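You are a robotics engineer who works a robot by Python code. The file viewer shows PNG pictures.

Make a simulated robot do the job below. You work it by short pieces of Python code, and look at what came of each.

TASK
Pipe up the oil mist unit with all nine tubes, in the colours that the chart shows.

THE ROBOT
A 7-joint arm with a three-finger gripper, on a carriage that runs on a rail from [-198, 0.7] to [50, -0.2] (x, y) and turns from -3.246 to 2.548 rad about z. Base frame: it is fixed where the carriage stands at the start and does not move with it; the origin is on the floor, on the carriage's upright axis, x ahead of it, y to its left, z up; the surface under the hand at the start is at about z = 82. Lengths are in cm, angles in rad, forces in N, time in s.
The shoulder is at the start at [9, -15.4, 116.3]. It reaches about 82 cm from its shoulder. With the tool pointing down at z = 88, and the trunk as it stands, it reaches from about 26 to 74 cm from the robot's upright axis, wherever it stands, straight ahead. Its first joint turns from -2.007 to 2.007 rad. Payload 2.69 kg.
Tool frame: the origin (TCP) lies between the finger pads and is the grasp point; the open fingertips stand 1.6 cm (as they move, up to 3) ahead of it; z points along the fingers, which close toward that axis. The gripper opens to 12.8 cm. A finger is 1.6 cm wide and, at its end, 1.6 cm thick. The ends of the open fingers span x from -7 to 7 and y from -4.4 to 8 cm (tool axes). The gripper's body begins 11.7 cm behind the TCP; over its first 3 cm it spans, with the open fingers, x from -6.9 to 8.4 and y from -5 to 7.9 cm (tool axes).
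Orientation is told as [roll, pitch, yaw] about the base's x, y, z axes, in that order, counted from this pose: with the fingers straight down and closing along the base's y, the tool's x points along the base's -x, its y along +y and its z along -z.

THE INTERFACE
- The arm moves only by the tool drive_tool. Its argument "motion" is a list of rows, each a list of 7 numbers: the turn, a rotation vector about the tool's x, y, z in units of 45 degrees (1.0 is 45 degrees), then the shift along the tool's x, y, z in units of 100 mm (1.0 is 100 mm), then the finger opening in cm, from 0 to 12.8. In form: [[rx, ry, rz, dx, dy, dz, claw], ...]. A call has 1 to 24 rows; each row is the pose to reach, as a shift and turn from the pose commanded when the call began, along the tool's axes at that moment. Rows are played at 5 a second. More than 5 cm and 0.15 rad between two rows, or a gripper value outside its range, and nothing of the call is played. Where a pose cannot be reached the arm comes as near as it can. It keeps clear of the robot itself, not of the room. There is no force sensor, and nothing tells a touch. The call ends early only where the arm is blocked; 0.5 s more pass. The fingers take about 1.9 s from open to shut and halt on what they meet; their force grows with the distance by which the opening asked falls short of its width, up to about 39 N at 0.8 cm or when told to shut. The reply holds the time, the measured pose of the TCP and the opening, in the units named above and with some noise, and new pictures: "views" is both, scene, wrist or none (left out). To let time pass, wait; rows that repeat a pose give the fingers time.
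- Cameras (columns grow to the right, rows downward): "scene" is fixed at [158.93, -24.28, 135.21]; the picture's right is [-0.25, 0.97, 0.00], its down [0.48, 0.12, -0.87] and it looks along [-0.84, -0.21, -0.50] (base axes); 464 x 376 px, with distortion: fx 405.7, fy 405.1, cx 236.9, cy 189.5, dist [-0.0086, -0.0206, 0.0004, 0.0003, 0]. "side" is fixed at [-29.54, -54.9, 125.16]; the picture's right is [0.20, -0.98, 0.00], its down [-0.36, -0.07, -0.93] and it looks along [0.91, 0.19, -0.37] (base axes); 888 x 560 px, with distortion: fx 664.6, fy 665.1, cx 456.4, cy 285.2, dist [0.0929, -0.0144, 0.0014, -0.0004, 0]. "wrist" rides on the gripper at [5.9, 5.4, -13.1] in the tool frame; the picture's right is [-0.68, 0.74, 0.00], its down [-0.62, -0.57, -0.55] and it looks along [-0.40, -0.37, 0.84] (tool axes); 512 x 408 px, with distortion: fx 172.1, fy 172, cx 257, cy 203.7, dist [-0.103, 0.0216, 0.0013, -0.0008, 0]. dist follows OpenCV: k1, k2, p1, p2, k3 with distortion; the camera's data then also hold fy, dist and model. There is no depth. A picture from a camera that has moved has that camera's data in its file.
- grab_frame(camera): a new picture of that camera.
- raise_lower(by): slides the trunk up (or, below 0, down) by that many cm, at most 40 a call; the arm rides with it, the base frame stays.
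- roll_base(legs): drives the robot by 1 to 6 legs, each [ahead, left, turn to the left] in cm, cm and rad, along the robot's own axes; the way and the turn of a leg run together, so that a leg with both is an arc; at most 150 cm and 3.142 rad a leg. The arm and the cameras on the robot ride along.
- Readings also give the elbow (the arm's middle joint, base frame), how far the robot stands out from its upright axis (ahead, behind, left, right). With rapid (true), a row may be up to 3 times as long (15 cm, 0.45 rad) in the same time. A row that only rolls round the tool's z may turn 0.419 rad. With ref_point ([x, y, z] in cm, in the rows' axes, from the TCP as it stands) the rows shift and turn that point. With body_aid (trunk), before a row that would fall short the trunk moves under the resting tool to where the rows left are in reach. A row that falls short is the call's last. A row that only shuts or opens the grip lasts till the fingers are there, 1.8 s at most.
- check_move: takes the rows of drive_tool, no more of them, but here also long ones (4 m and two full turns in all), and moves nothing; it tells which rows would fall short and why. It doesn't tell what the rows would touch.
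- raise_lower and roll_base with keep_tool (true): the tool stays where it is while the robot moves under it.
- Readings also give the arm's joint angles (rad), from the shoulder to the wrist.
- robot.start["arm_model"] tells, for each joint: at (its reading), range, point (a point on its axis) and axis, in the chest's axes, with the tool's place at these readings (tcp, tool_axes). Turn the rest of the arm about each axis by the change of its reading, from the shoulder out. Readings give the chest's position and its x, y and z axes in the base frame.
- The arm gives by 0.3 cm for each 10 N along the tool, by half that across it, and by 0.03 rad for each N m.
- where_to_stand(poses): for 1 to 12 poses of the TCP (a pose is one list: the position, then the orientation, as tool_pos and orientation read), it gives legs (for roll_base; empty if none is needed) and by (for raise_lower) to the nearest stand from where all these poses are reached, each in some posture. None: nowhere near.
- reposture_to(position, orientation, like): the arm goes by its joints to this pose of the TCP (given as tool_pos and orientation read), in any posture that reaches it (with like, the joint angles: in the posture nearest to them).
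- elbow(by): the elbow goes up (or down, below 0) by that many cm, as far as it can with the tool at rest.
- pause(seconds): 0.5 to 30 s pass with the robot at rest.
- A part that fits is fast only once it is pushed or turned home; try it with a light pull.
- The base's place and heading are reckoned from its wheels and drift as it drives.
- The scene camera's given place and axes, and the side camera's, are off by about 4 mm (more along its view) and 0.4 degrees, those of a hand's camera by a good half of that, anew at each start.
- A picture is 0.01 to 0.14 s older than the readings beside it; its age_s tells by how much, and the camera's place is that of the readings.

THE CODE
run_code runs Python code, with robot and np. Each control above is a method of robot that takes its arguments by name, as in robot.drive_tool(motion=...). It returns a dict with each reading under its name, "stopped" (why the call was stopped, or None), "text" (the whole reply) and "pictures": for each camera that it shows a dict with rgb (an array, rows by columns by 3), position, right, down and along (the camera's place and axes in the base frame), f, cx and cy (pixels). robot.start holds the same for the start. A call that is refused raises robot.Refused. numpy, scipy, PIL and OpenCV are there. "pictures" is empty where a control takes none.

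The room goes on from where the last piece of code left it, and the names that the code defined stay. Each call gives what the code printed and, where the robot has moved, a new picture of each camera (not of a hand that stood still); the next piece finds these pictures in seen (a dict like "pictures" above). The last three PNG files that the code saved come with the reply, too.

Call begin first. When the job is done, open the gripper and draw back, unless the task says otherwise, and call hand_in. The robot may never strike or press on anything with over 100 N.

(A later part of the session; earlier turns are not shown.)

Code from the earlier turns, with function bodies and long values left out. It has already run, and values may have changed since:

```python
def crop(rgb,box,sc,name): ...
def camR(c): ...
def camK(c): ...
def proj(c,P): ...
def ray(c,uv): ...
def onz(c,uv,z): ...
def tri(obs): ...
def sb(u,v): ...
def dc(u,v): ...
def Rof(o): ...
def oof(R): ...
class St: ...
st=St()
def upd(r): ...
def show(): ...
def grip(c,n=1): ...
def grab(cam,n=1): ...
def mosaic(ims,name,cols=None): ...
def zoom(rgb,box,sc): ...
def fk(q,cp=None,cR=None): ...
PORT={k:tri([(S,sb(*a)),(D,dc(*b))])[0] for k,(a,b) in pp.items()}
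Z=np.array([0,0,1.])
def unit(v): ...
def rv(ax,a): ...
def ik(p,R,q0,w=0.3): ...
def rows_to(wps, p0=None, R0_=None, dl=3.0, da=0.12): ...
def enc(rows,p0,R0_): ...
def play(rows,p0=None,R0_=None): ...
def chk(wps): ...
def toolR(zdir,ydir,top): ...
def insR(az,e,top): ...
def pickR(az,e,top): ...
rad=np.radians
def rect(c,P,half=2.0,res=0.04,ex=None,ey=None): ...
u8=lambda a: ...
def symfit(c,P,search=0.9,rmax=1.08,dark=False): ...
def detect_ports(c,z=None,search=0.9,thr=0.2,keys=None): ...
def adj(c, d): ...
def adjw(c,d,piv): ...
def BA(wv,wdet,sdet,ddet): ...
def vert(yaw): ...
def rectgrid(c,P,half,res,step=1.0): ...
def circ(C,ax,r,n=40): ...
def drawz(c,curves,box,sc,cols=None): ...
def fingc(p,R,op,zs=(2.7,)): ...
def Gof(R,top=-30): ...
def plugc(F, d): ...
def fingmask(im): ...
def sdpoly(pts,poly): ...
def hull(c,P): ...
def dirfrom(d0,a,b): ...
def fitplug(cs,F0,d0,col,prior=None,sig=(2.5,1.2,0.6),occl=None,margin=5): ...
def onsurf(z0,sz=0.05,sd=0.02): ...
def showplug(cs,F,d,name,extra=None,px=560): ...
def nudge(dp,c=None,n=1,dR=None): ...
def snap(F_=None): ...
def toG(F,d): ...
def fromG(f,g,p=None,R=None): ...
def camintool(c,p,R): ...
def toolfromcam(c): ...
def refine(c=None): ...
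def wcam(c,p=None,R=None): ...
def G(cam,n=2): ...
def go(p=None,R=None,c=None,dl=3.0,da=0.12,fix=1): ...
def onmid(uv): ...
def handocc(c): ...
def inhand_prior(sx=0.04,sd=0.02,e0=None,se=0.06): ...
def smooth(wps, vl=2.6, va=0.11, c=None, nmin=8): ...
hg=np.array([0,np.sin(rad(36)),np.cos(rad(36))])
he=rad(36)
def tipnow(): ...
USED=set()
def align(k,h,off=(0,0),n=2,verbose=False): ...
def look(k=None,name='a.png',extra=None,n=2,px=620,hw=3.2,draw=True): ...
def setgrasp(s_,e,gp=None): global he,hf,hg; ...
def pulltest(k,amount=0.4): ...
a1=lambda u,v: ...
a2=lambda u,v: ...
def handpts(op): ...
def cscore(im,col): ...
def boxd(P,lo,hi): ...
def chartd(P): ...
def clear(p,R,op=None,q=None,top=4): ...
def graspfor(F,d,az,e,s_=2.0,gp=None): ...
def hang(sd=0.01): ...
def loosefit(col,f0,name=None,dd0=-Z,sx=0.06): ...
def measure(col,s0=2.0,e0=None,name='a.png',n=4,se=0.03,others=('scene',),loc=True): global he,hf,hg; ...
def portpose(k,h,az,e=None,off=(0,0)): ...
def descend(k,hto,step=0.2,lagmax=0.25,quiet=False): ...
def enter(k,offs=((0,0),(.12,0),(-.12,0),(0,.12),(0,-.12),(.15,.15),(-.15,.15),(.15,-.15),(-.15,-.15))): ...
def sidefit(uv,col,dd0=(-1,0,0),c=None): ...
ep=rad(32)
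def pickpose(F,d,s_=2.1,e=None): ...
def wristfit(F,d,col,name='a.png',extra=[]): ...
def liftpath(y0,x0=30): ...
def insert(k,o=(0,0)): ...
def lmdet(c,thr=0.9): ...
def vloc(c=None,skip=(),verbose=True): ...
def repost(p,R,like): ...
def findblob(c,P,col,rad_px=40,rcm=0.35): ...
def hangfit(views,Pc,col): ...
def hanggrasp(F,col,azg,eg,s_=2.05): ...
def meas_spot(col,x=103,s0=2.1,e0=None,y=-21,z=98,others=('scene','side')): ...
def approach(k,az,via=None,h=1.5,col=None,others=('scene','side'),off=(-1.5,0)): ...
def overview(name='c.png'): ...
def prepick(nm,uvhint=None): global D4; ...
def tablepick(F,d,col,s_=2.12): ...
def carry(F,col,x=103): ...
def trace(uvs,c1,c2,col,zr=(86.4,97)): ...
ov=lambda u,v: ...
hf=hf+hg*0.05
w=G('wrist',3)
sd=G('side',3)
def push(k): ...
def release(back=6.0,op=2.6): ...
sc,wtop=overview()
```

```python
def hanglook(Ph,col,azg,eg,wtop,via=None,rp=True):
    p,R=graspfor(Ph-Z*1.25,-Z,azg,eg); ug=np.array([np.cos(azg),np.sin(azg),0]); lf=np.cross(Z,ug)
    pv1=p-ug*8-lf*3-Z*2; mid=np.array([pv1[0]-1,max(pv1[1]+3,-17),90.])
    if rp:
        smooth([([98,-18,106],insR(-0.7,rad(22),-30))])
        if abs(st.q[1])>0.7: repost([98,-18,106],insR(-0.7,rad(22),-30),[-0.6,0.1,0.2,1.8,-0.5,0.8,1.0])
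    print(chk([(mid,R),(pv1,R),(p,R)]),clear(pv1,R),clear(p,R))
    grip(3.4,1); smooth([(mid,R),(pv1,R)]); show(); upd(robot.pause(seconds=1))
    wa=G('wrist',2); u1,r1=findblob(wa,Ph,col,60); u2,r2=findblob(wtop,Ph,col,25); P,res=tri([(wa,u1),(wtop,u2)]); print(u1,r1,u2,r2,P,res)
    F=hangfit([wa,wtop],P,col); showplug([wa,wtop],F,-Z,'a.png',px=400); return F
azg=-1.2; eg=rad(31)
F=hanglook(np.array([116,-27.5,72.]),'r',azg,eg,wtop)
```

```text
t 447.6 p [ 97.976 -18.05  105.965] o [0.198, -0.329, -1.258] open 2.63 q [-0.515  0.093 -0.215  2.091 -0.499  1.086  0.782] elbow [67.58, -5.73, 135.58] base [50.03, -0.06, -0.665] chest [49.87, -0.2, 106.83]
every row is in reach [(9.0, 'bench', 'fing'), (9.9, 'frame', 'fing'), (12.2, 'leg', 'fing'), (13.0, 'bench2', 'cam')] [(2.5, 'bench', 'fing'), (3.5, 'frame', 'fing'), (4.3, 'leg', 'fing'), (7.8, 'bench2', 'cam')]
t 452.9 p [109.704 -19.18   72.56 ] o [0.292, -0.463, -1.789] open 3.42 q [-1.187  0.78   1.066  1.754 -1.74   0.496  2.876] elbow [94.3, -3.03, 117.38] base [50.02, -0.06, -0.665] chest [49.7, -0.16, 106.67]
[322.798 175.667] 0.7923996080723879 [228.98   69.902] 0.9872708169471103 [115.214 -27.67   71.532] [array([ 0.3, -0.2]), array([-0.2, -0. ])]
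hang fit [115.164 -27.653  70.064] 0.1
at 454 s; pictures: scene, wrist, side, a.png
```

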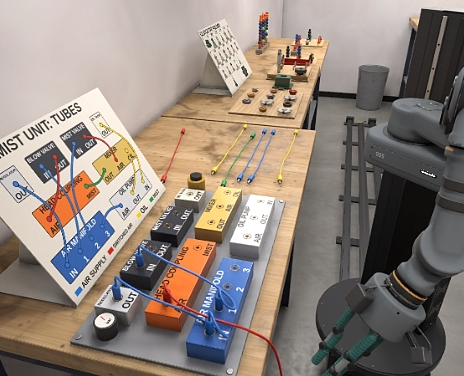

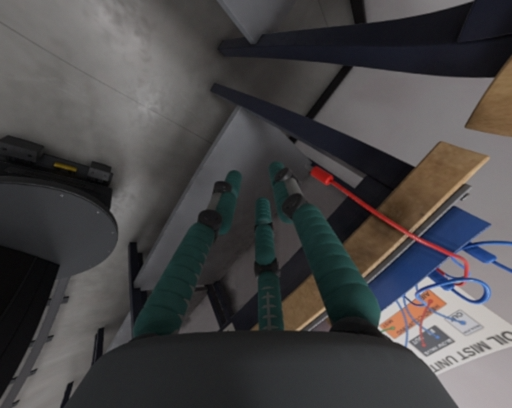

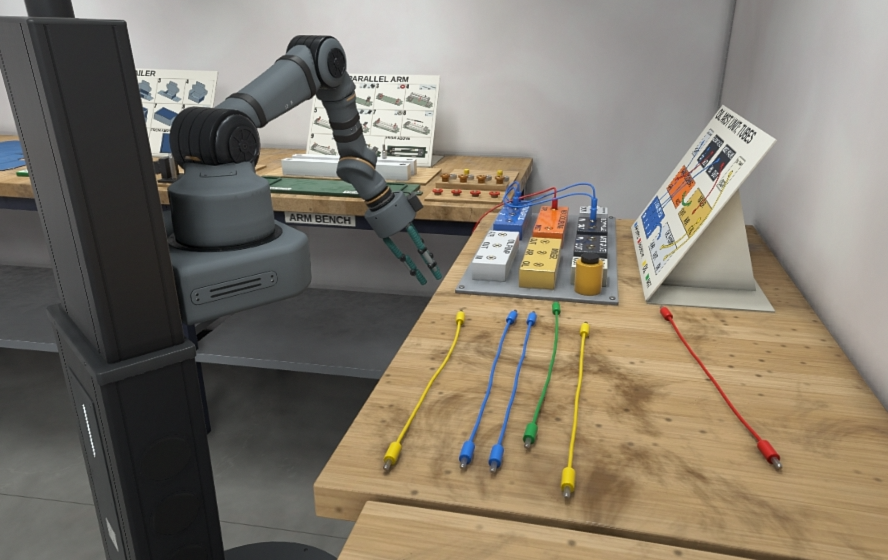

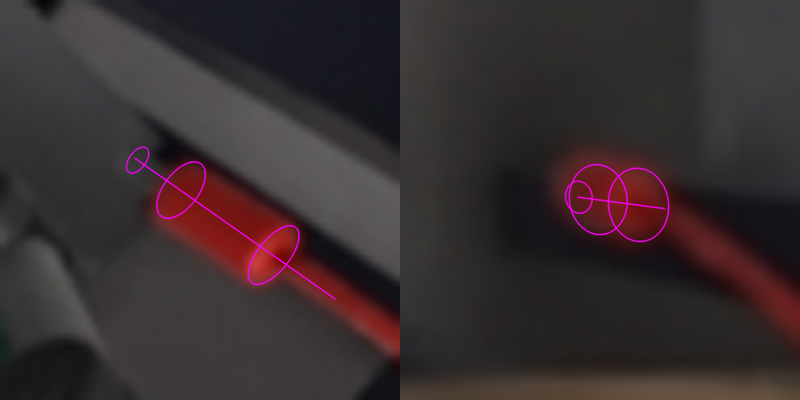

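```python
ok=hanggrasp(F,'r',azg,eg); print(ok)
if ok:
    R=st.R.copy(); path=[([113,-23,86],R),([108,-25,99],insR(-0.7,he,-30))]
    print(chk(path)); smooth(path); meas_spot('r',106,e0=eg,y=-26,z=101); show()
```

```text
every row is in reach [(2.6, 'bench', 'fing'), (3.0, 'frame', 'fing'), (4.6, 'leg', 'fing'), (8.3, 'bench2', 'cam')]
open [-0.154  0.018 -0.02 ] 0.09
loose [0.051 0.281 4.383] [0.028 0.526 0.85 ] 0.09
loose [0.078 0.28  4.086] [0.043 0.532 0.845] 0.1
open 1.7
True
every row is in reach
 vloc ['pIN', 'pOUT', 'pAIR', 'xOIL', 'xAIR', 'xOUT'] 6 [ 0.02 -0.04  0.03] [-0.2 -0.1  0.6] rms 0.4
f [0.103 0.39  4.126] e 33.2 lat 1.1 tip x 0.13 n -1.75 s 4.94 pinch s 2.23 z 2.26 3rd clear 0.05 err 0.18 open 1.7
t 473.4 p [105.882 -26.075 101.054] o [0.29, -0.464, -1.096] open 1.7 q [-0.3    0.009  0.044  2.131 -0.29   0.504  0.651] elbow [73.55, -11.15, 135.65] base [50.03, -0.06, -0.665] chest [49.84, -0.19, 106.82]
at 473 s; pictures: scene, wrist, side, b.png
```

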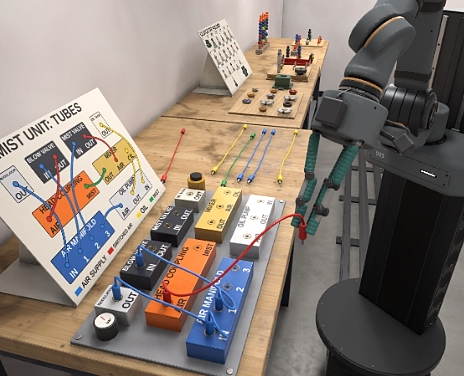

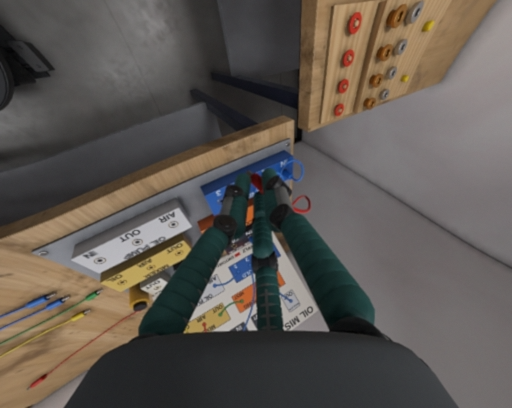

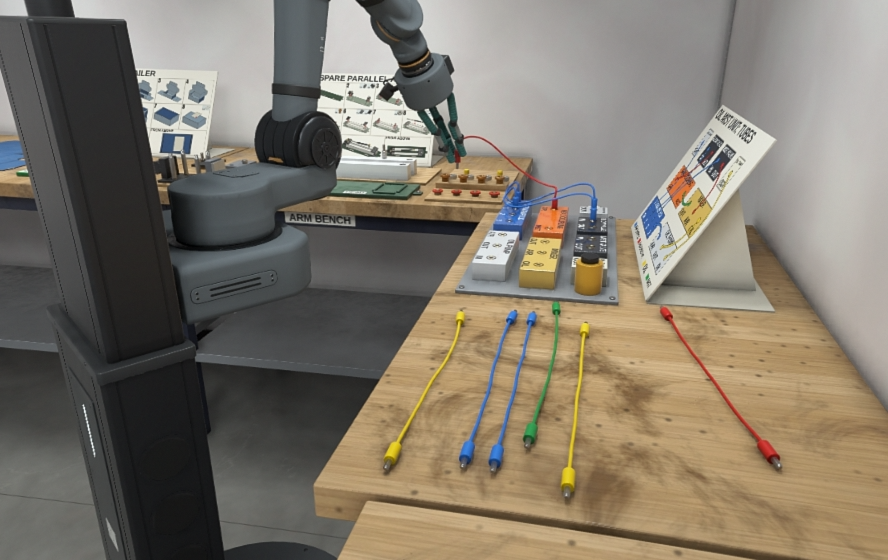

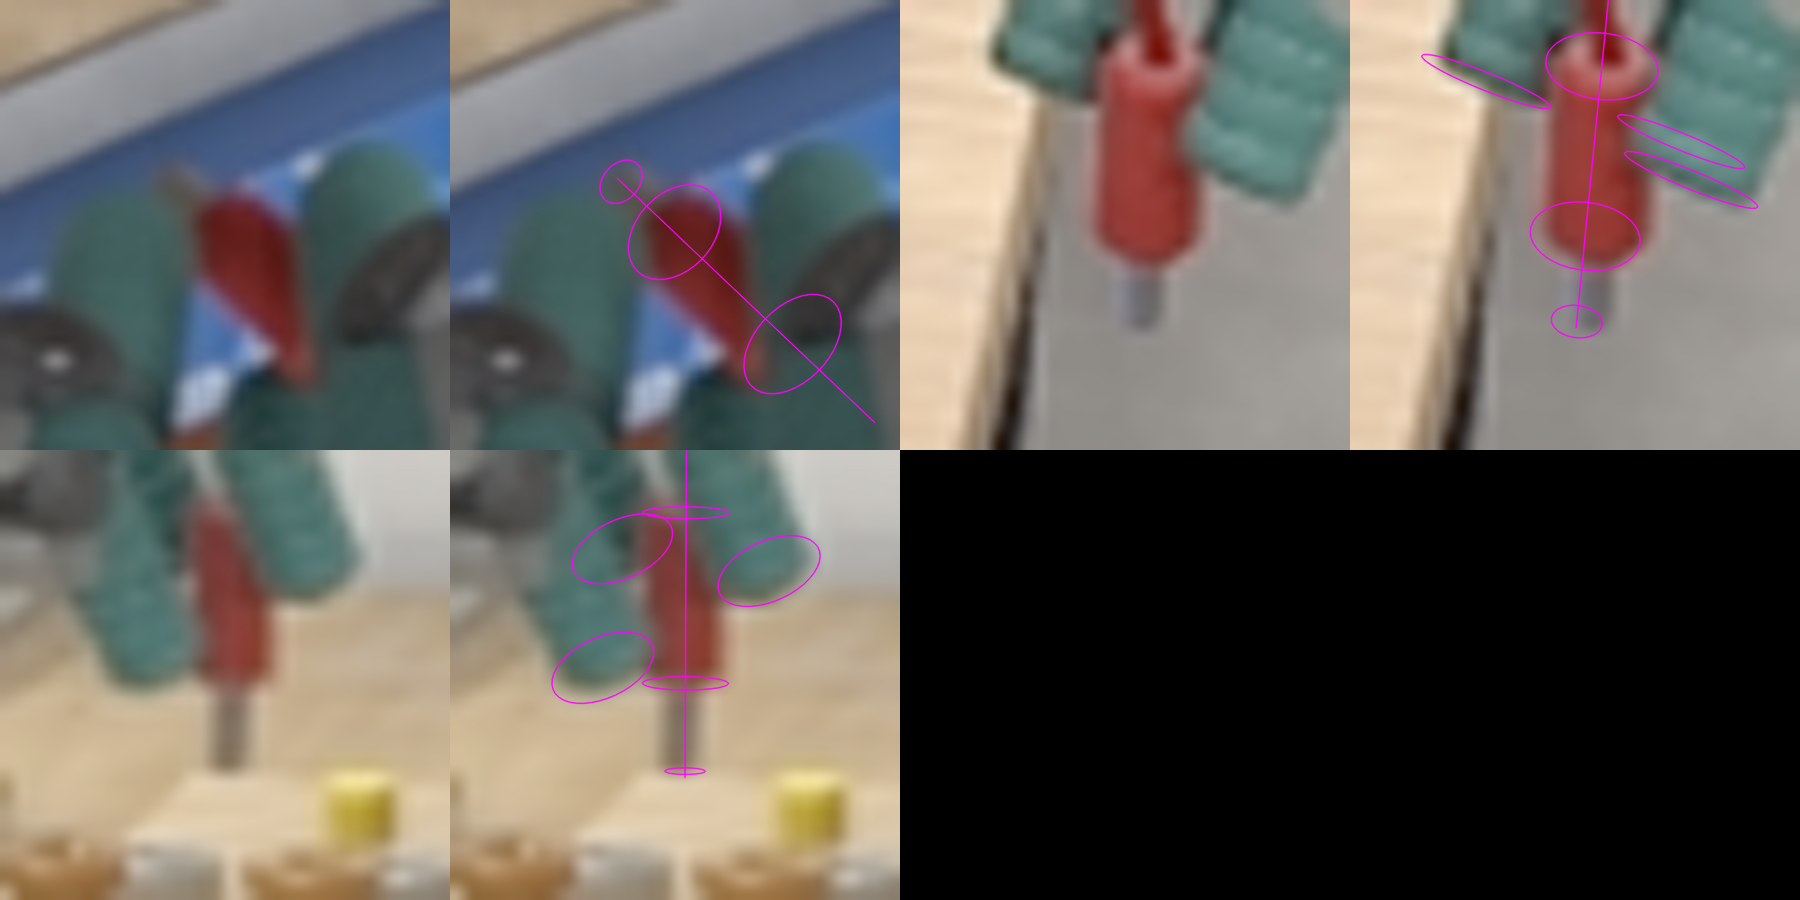

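```python
approach('bOUT',0.15,via=[([100,-35,103],insR(-0.2,he,-30)),([97,-47,101],insR(0.1,he,-30))],col='r')
sc,w=overview()
```

```text
every row is in reach [(0.6, 'blocks', 'fing'), (3.9, 'bIN', 'fing'), (4.8, 'bench', 'fing'), (8.9, 'frame', 'fing')]
t 480.5 p [100.906 -55.679  92.824] o [0.326, -0.488, -0.462] open 1.7 q [ 0.616 -0.314  0.902  1.054  0.298  1.187 -1.206] elbow [72.63, -39.32, 121.86] base [50.03, -0.06, -0.665] chest [49.83, -0.19, 106.82]
 vloc ['hMIST', 'vOUT', 'vIN'] 23 [ 0.03 -0.03  0.08] [-0.6 -0.9 -0.7] rms 0.54
f [0.059 0.345 4.2  ] e 29.3 lat 1.2 tip x 0.08 n -2.09 s 4.90 pinch s 2.40 z 2.11 3rd clear 0.25 err 0.28 open 1.7
aligned [0.04 0.09 0.43]
at 483 s; pictures: scene, wrist, side, b.png, a.png, c.png
```

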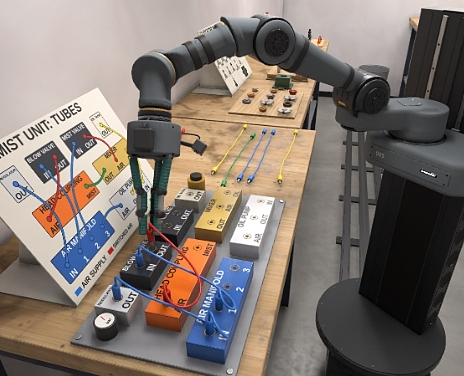

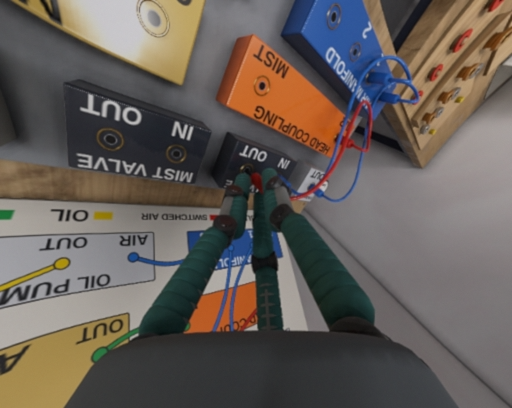

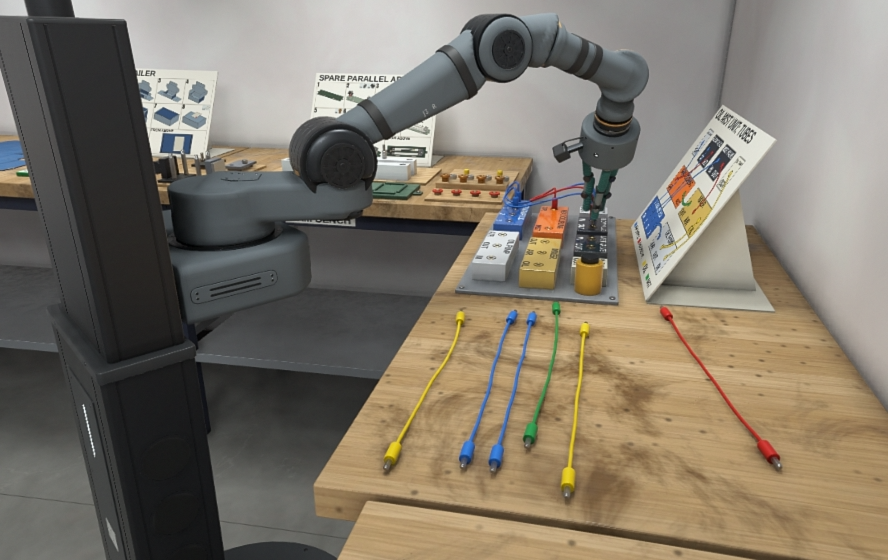

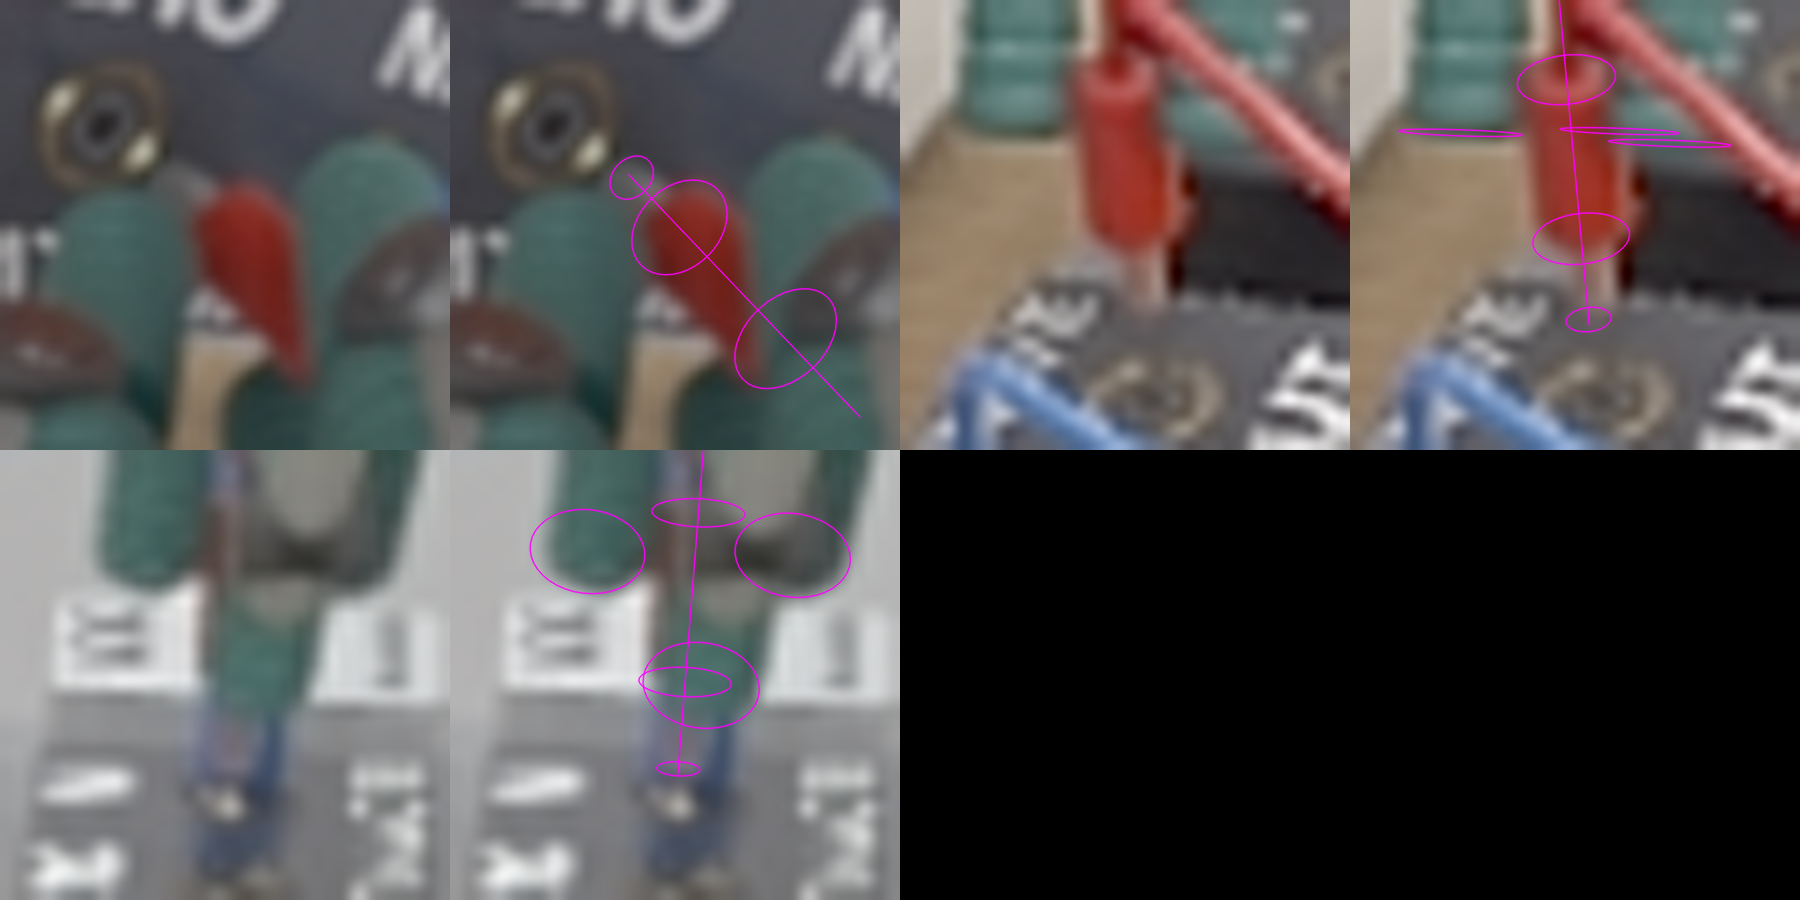

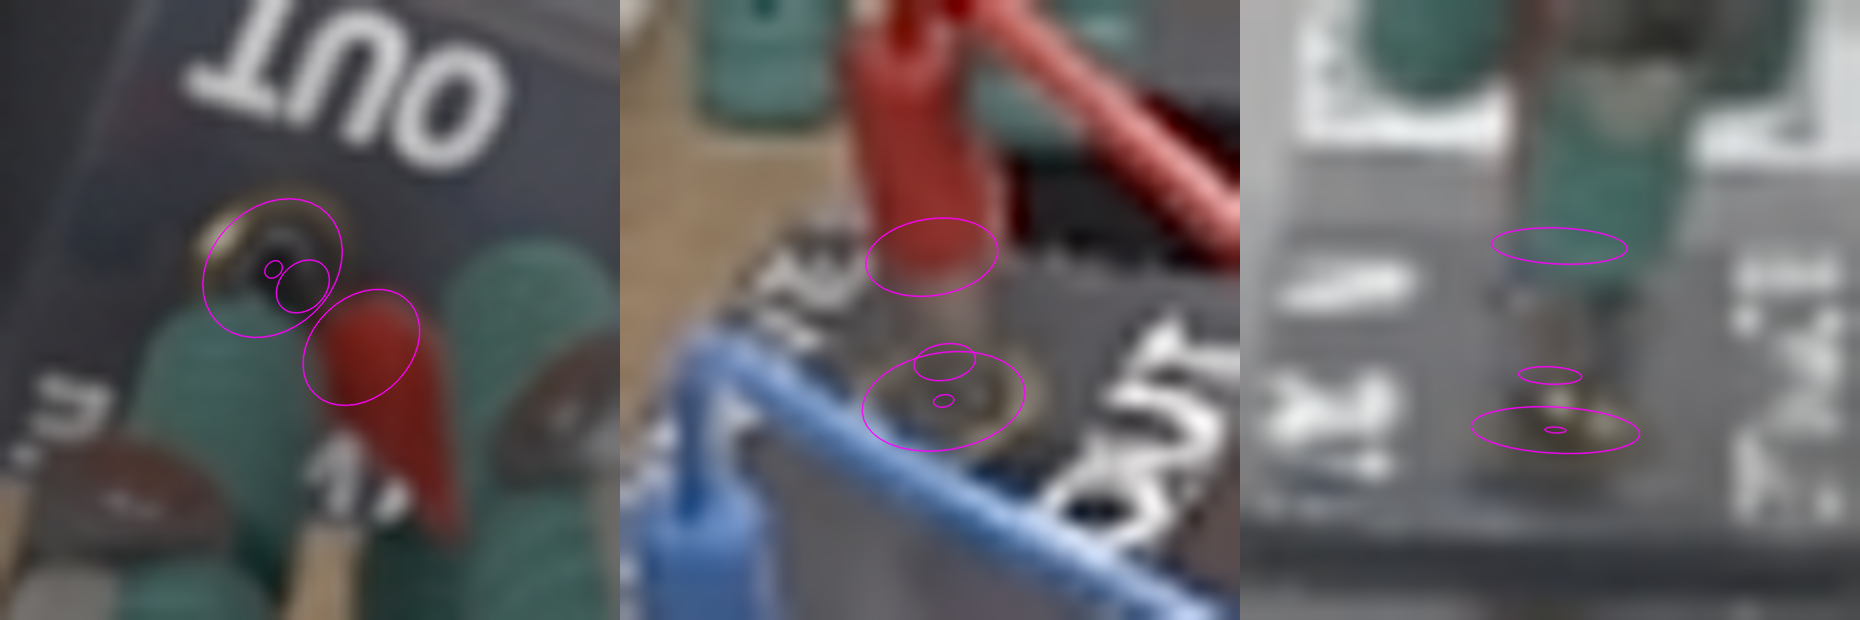

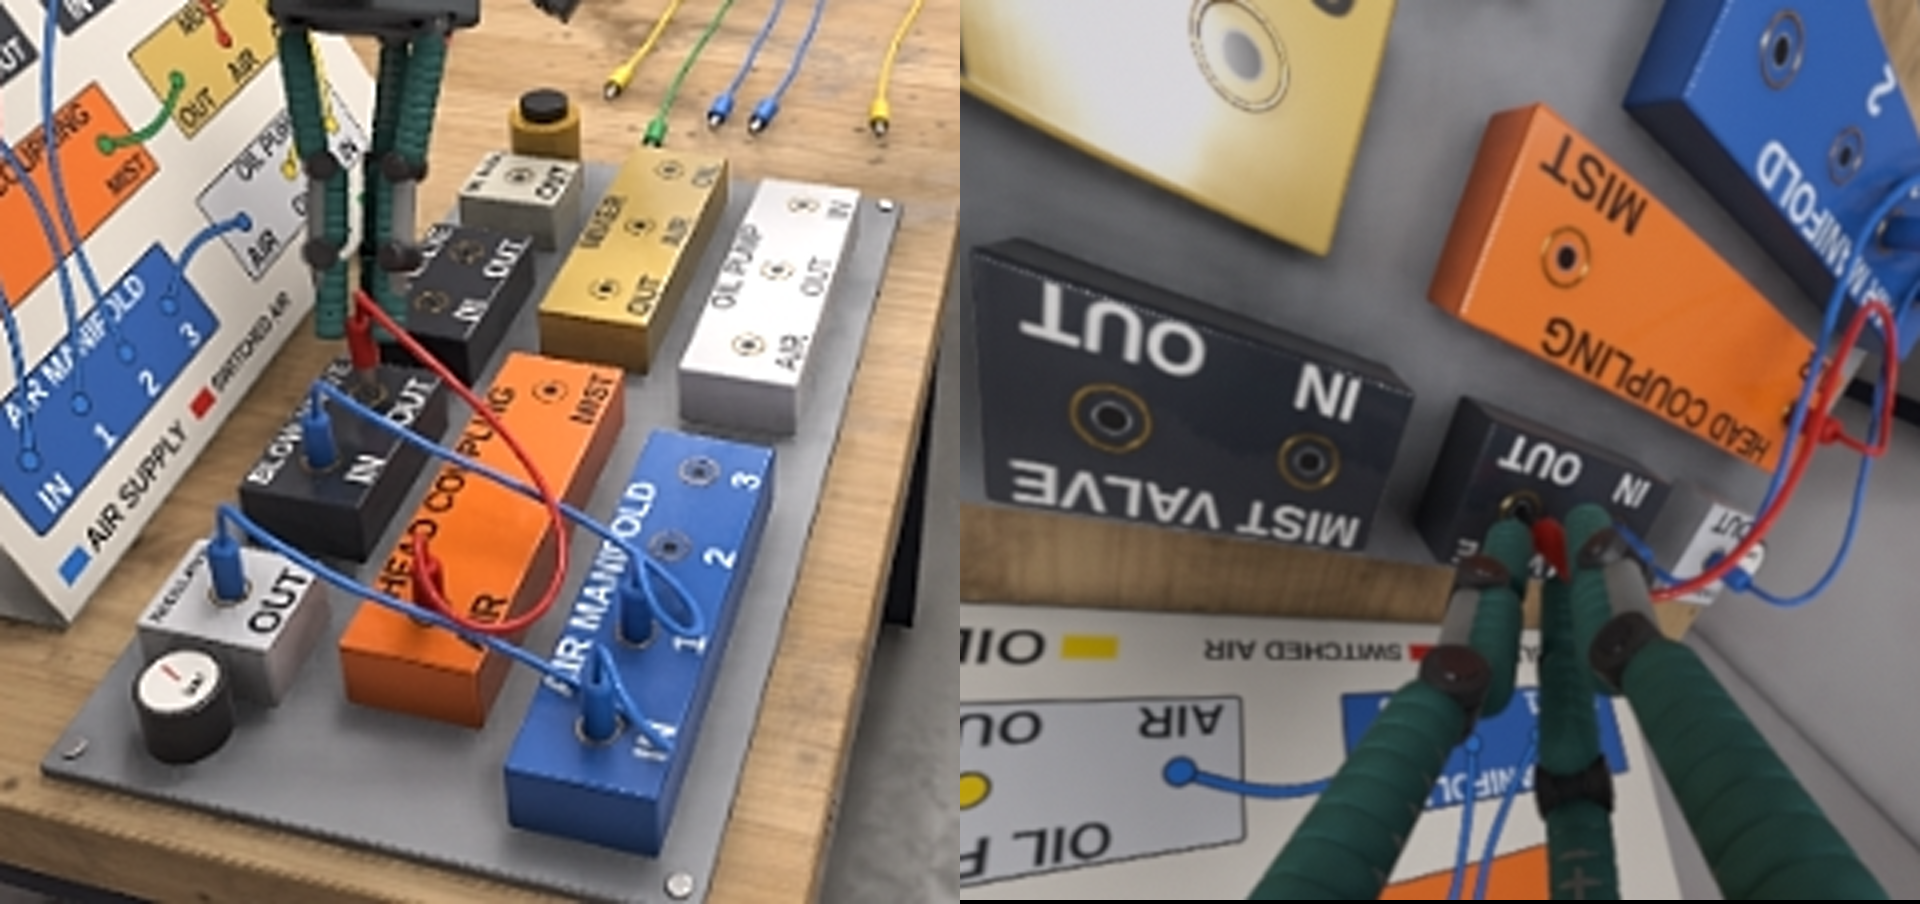

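```python
insert('bOUT',(0.07,0.0))
```

```text
aligned [ 0.05 -0.08  0.27]
tip/lag 0.16/0.06 -0.07/0.01 -0.17/0.09 -0.18/0.25 -0.18/0.42 xy [ 0.07 -0.09] open 1.7
aligned [ 0.24 -0.04  0.3 ]
tip/lag 0.20/0.07 0.05/0.10 -0.18/0.04 -0.31/0.09 -0.43/0.15 -0.53/0.22 -0.55/0.20 xy [0.24 0.02] open 1.7
tip/lag -0.61/0.34 -0.85/0.30 -0.87/0.48 -0.91/0.64 -0.99/0.76 -1.07/0.88 -1.15/1.00 xy [0.23 0.01] open 1.7
tip/lag -1.45/0.85 -1.51/0.94 -1.52/1.08 -1.52/1.23 -1.52/1.38 xy [0.2  0.01] open 1.7
at 496 s; pictures: scene, wrist, side, a.png
```

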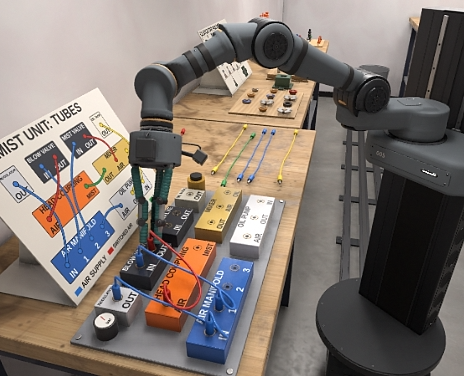

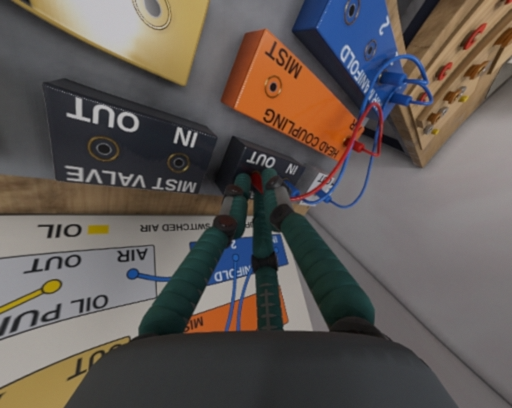

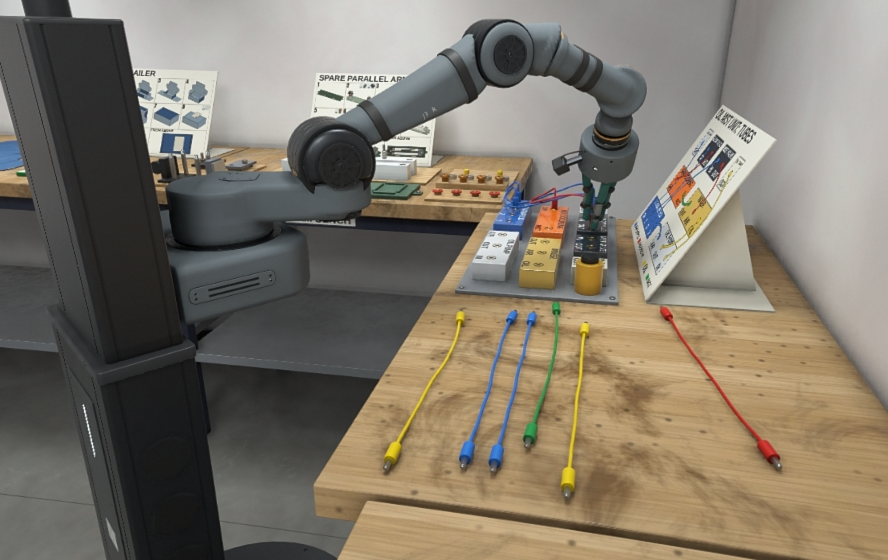

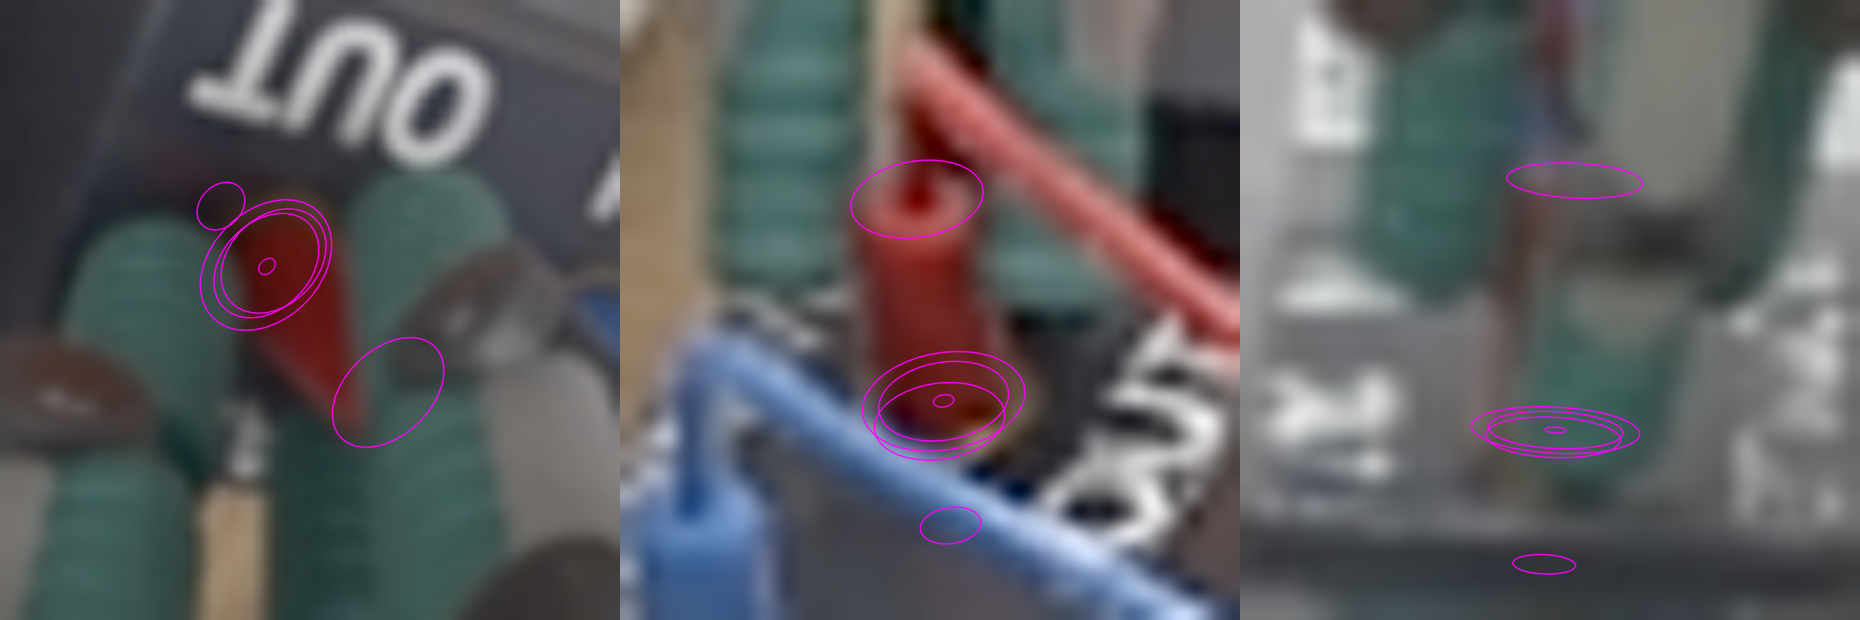

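```python
def push(k):
    descend(k,-2.8,step=0.2,lagmax=0.95)
    for i in range(3):
        if st.depth>-1.28 and st.lag<1.3: descend(k,st.hc-0.16,step=0.16,lagmax=1.3)
    if st.depth<=-1.28 and st.lag<0.95: descend(k,-3.0,step=0.15,lagmax=0.95)
def finish(k,back=7,to=None):
    pulltest(k); release(back); USED.add(k)
    look(k,n=3,extra=plugc(PORT[k],-Z)[:2],name='b.png',px=480)
    smooth([(to or [PORT[k][0]-8,-46,104],insR(-0.4,rad(26),-30))])
    return overview()
sc,w=finish('bOUT')
F,d=prepick('b4')
```

```text
pull: pushed -1.52 eased -1.53 pulled -1.52 (cmd -1.12)
side [ 27.283 -44.031  82.753] [-1.    -0.009  0.011] 0.08
every row is in reach [(-0.1, 'bench', 'fing'), (4.0, 'frame', 'fing'), (5.6, 'leg0', 'fing'), (6.6, 'bench0', 'fing')]
t 513.7 p [ 36.727 -44.106  88.081] o [-0.672, 0.831, -0.816] open 2.38 q [ 1.021 -0.433  0.719  2.393 -1.574  1.203  0.154] elbow [59.41, -40.29, 126.11] base [50.03, -0.06, -0.665] chest [49.86, -0.18, 106.64]
wrist [ 27.154 -44.074  82.719] [-1.     0.001 -0.001] 0.09
at 514 s; pictures: scene, wrist, side, b.png, c.png, a.png
```

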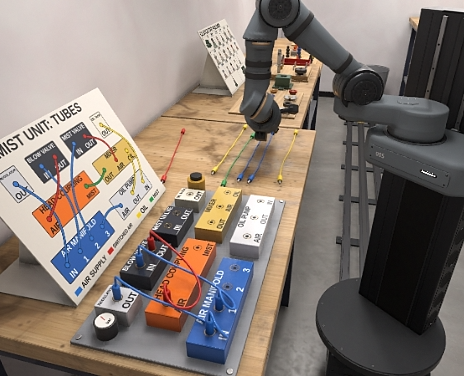

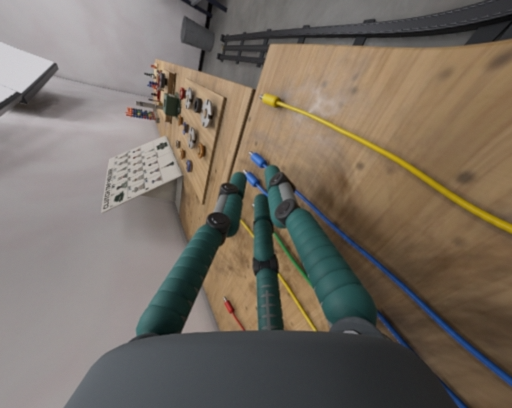

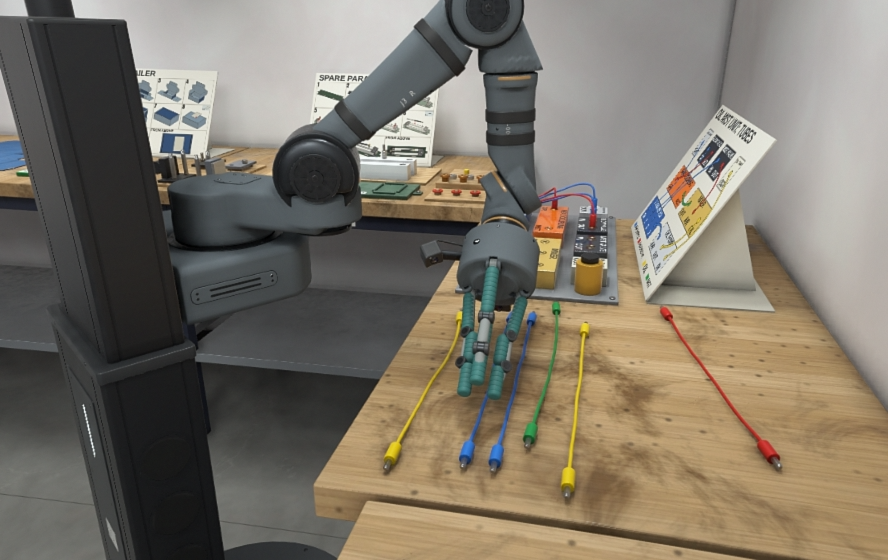

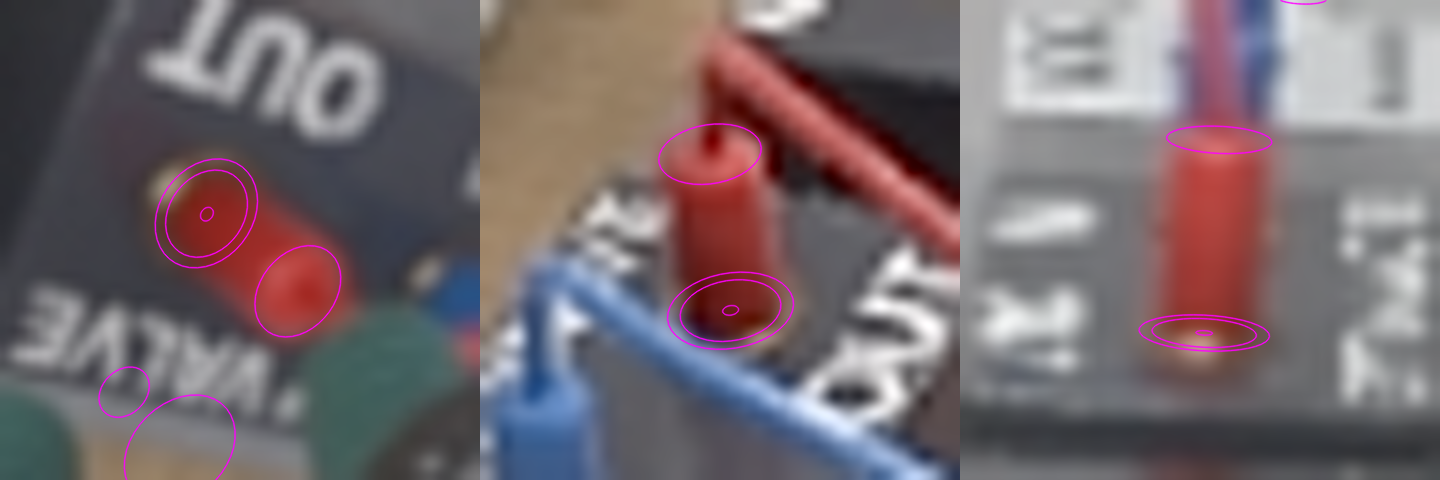

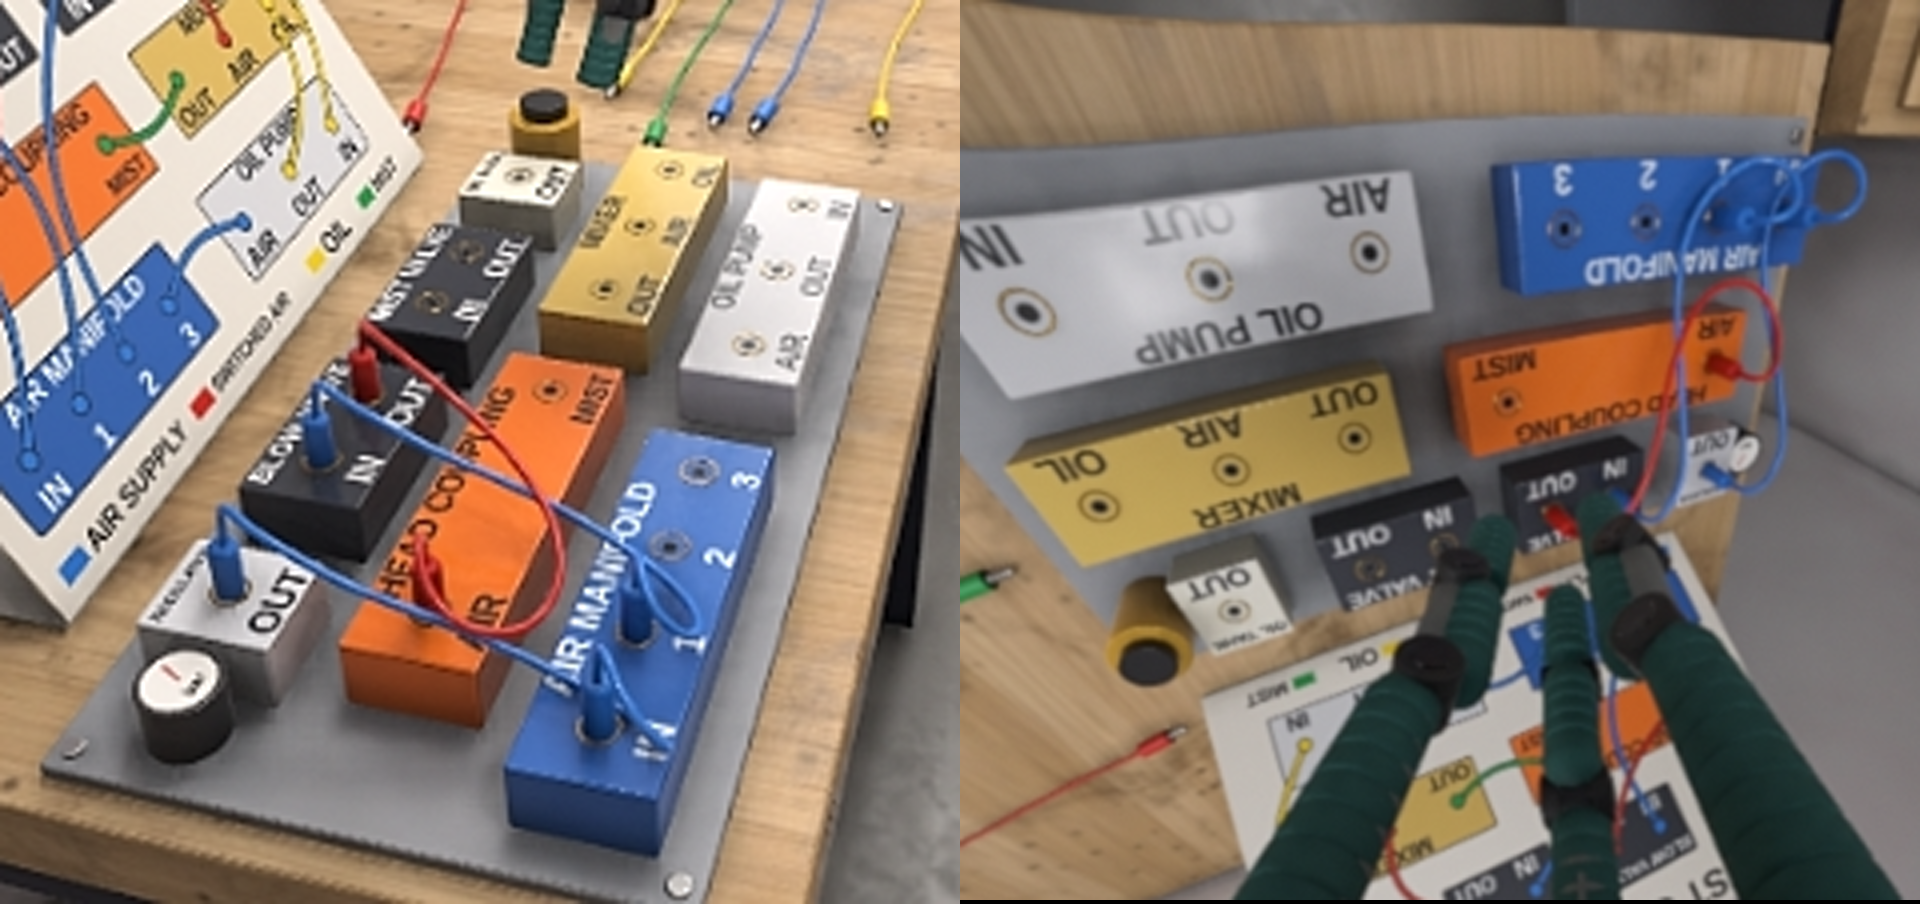

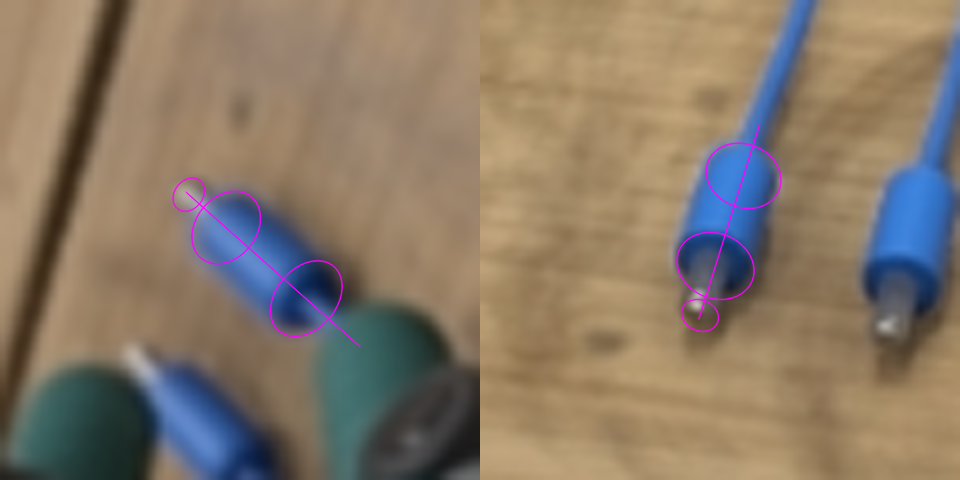

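```python
def tablepick(F,d,col,s_=2.12):
    pg,R=pickpose(F,d,s_); smooth([(pg+Z*2.0-d*0.5,R),(pg+Z*0.9,R)],vl=1.5)
    go(pg+Z*0.6,R,dl=0.5,fix=0); refine()
    nudge((pg-Z*0.15-st.p),n=2); refine(); print('down',(st.p-pg).round(2))
    grip(1.9,1); grip(1.3,2); grip(0,1); print('open',st.open)
    if not 1.5<st.open<1.9: return False
    nudge([0,0,3.5],n=5); refine(); setgrasp(s_,ep)
    a=snap(); mosaic(a[2:],'a.png'); return 1.5<st.open<1.9
if tablepick(F+[0,0.1,0],d,'b'): carry(F,'b',99)
```

```text
down [-0.07  0.12  0.16]
open 1.72
every row is in reach
 vloc ['pIN', 'vOUT'] 0 [0.01 0.02 0.05] [-1.8 -0.2  0.2] rms 2.08
f [0.01  0.057 4.255] e 32.8 lat -2.2 tip x -0.04 n -2.19 s 4.84 pinch s 1.64 z 2.88 3rd clear -0.01 err 0.24 open 1.67
t 538.5 p [ 99.122 -21.025  97.887] o [0.298, -0.472, -1.093] open 1.67 q [-0.382  0.044 -0.173  2.525 -0.435  0.297  0.941] elbow [68.26, -8.07, 135.71] base [50.03, -0.06, -0.665] chest [49.83, -0.19, 106.65]
at 541 s; pictures: scene, wrist, side, a.png, b.png
```

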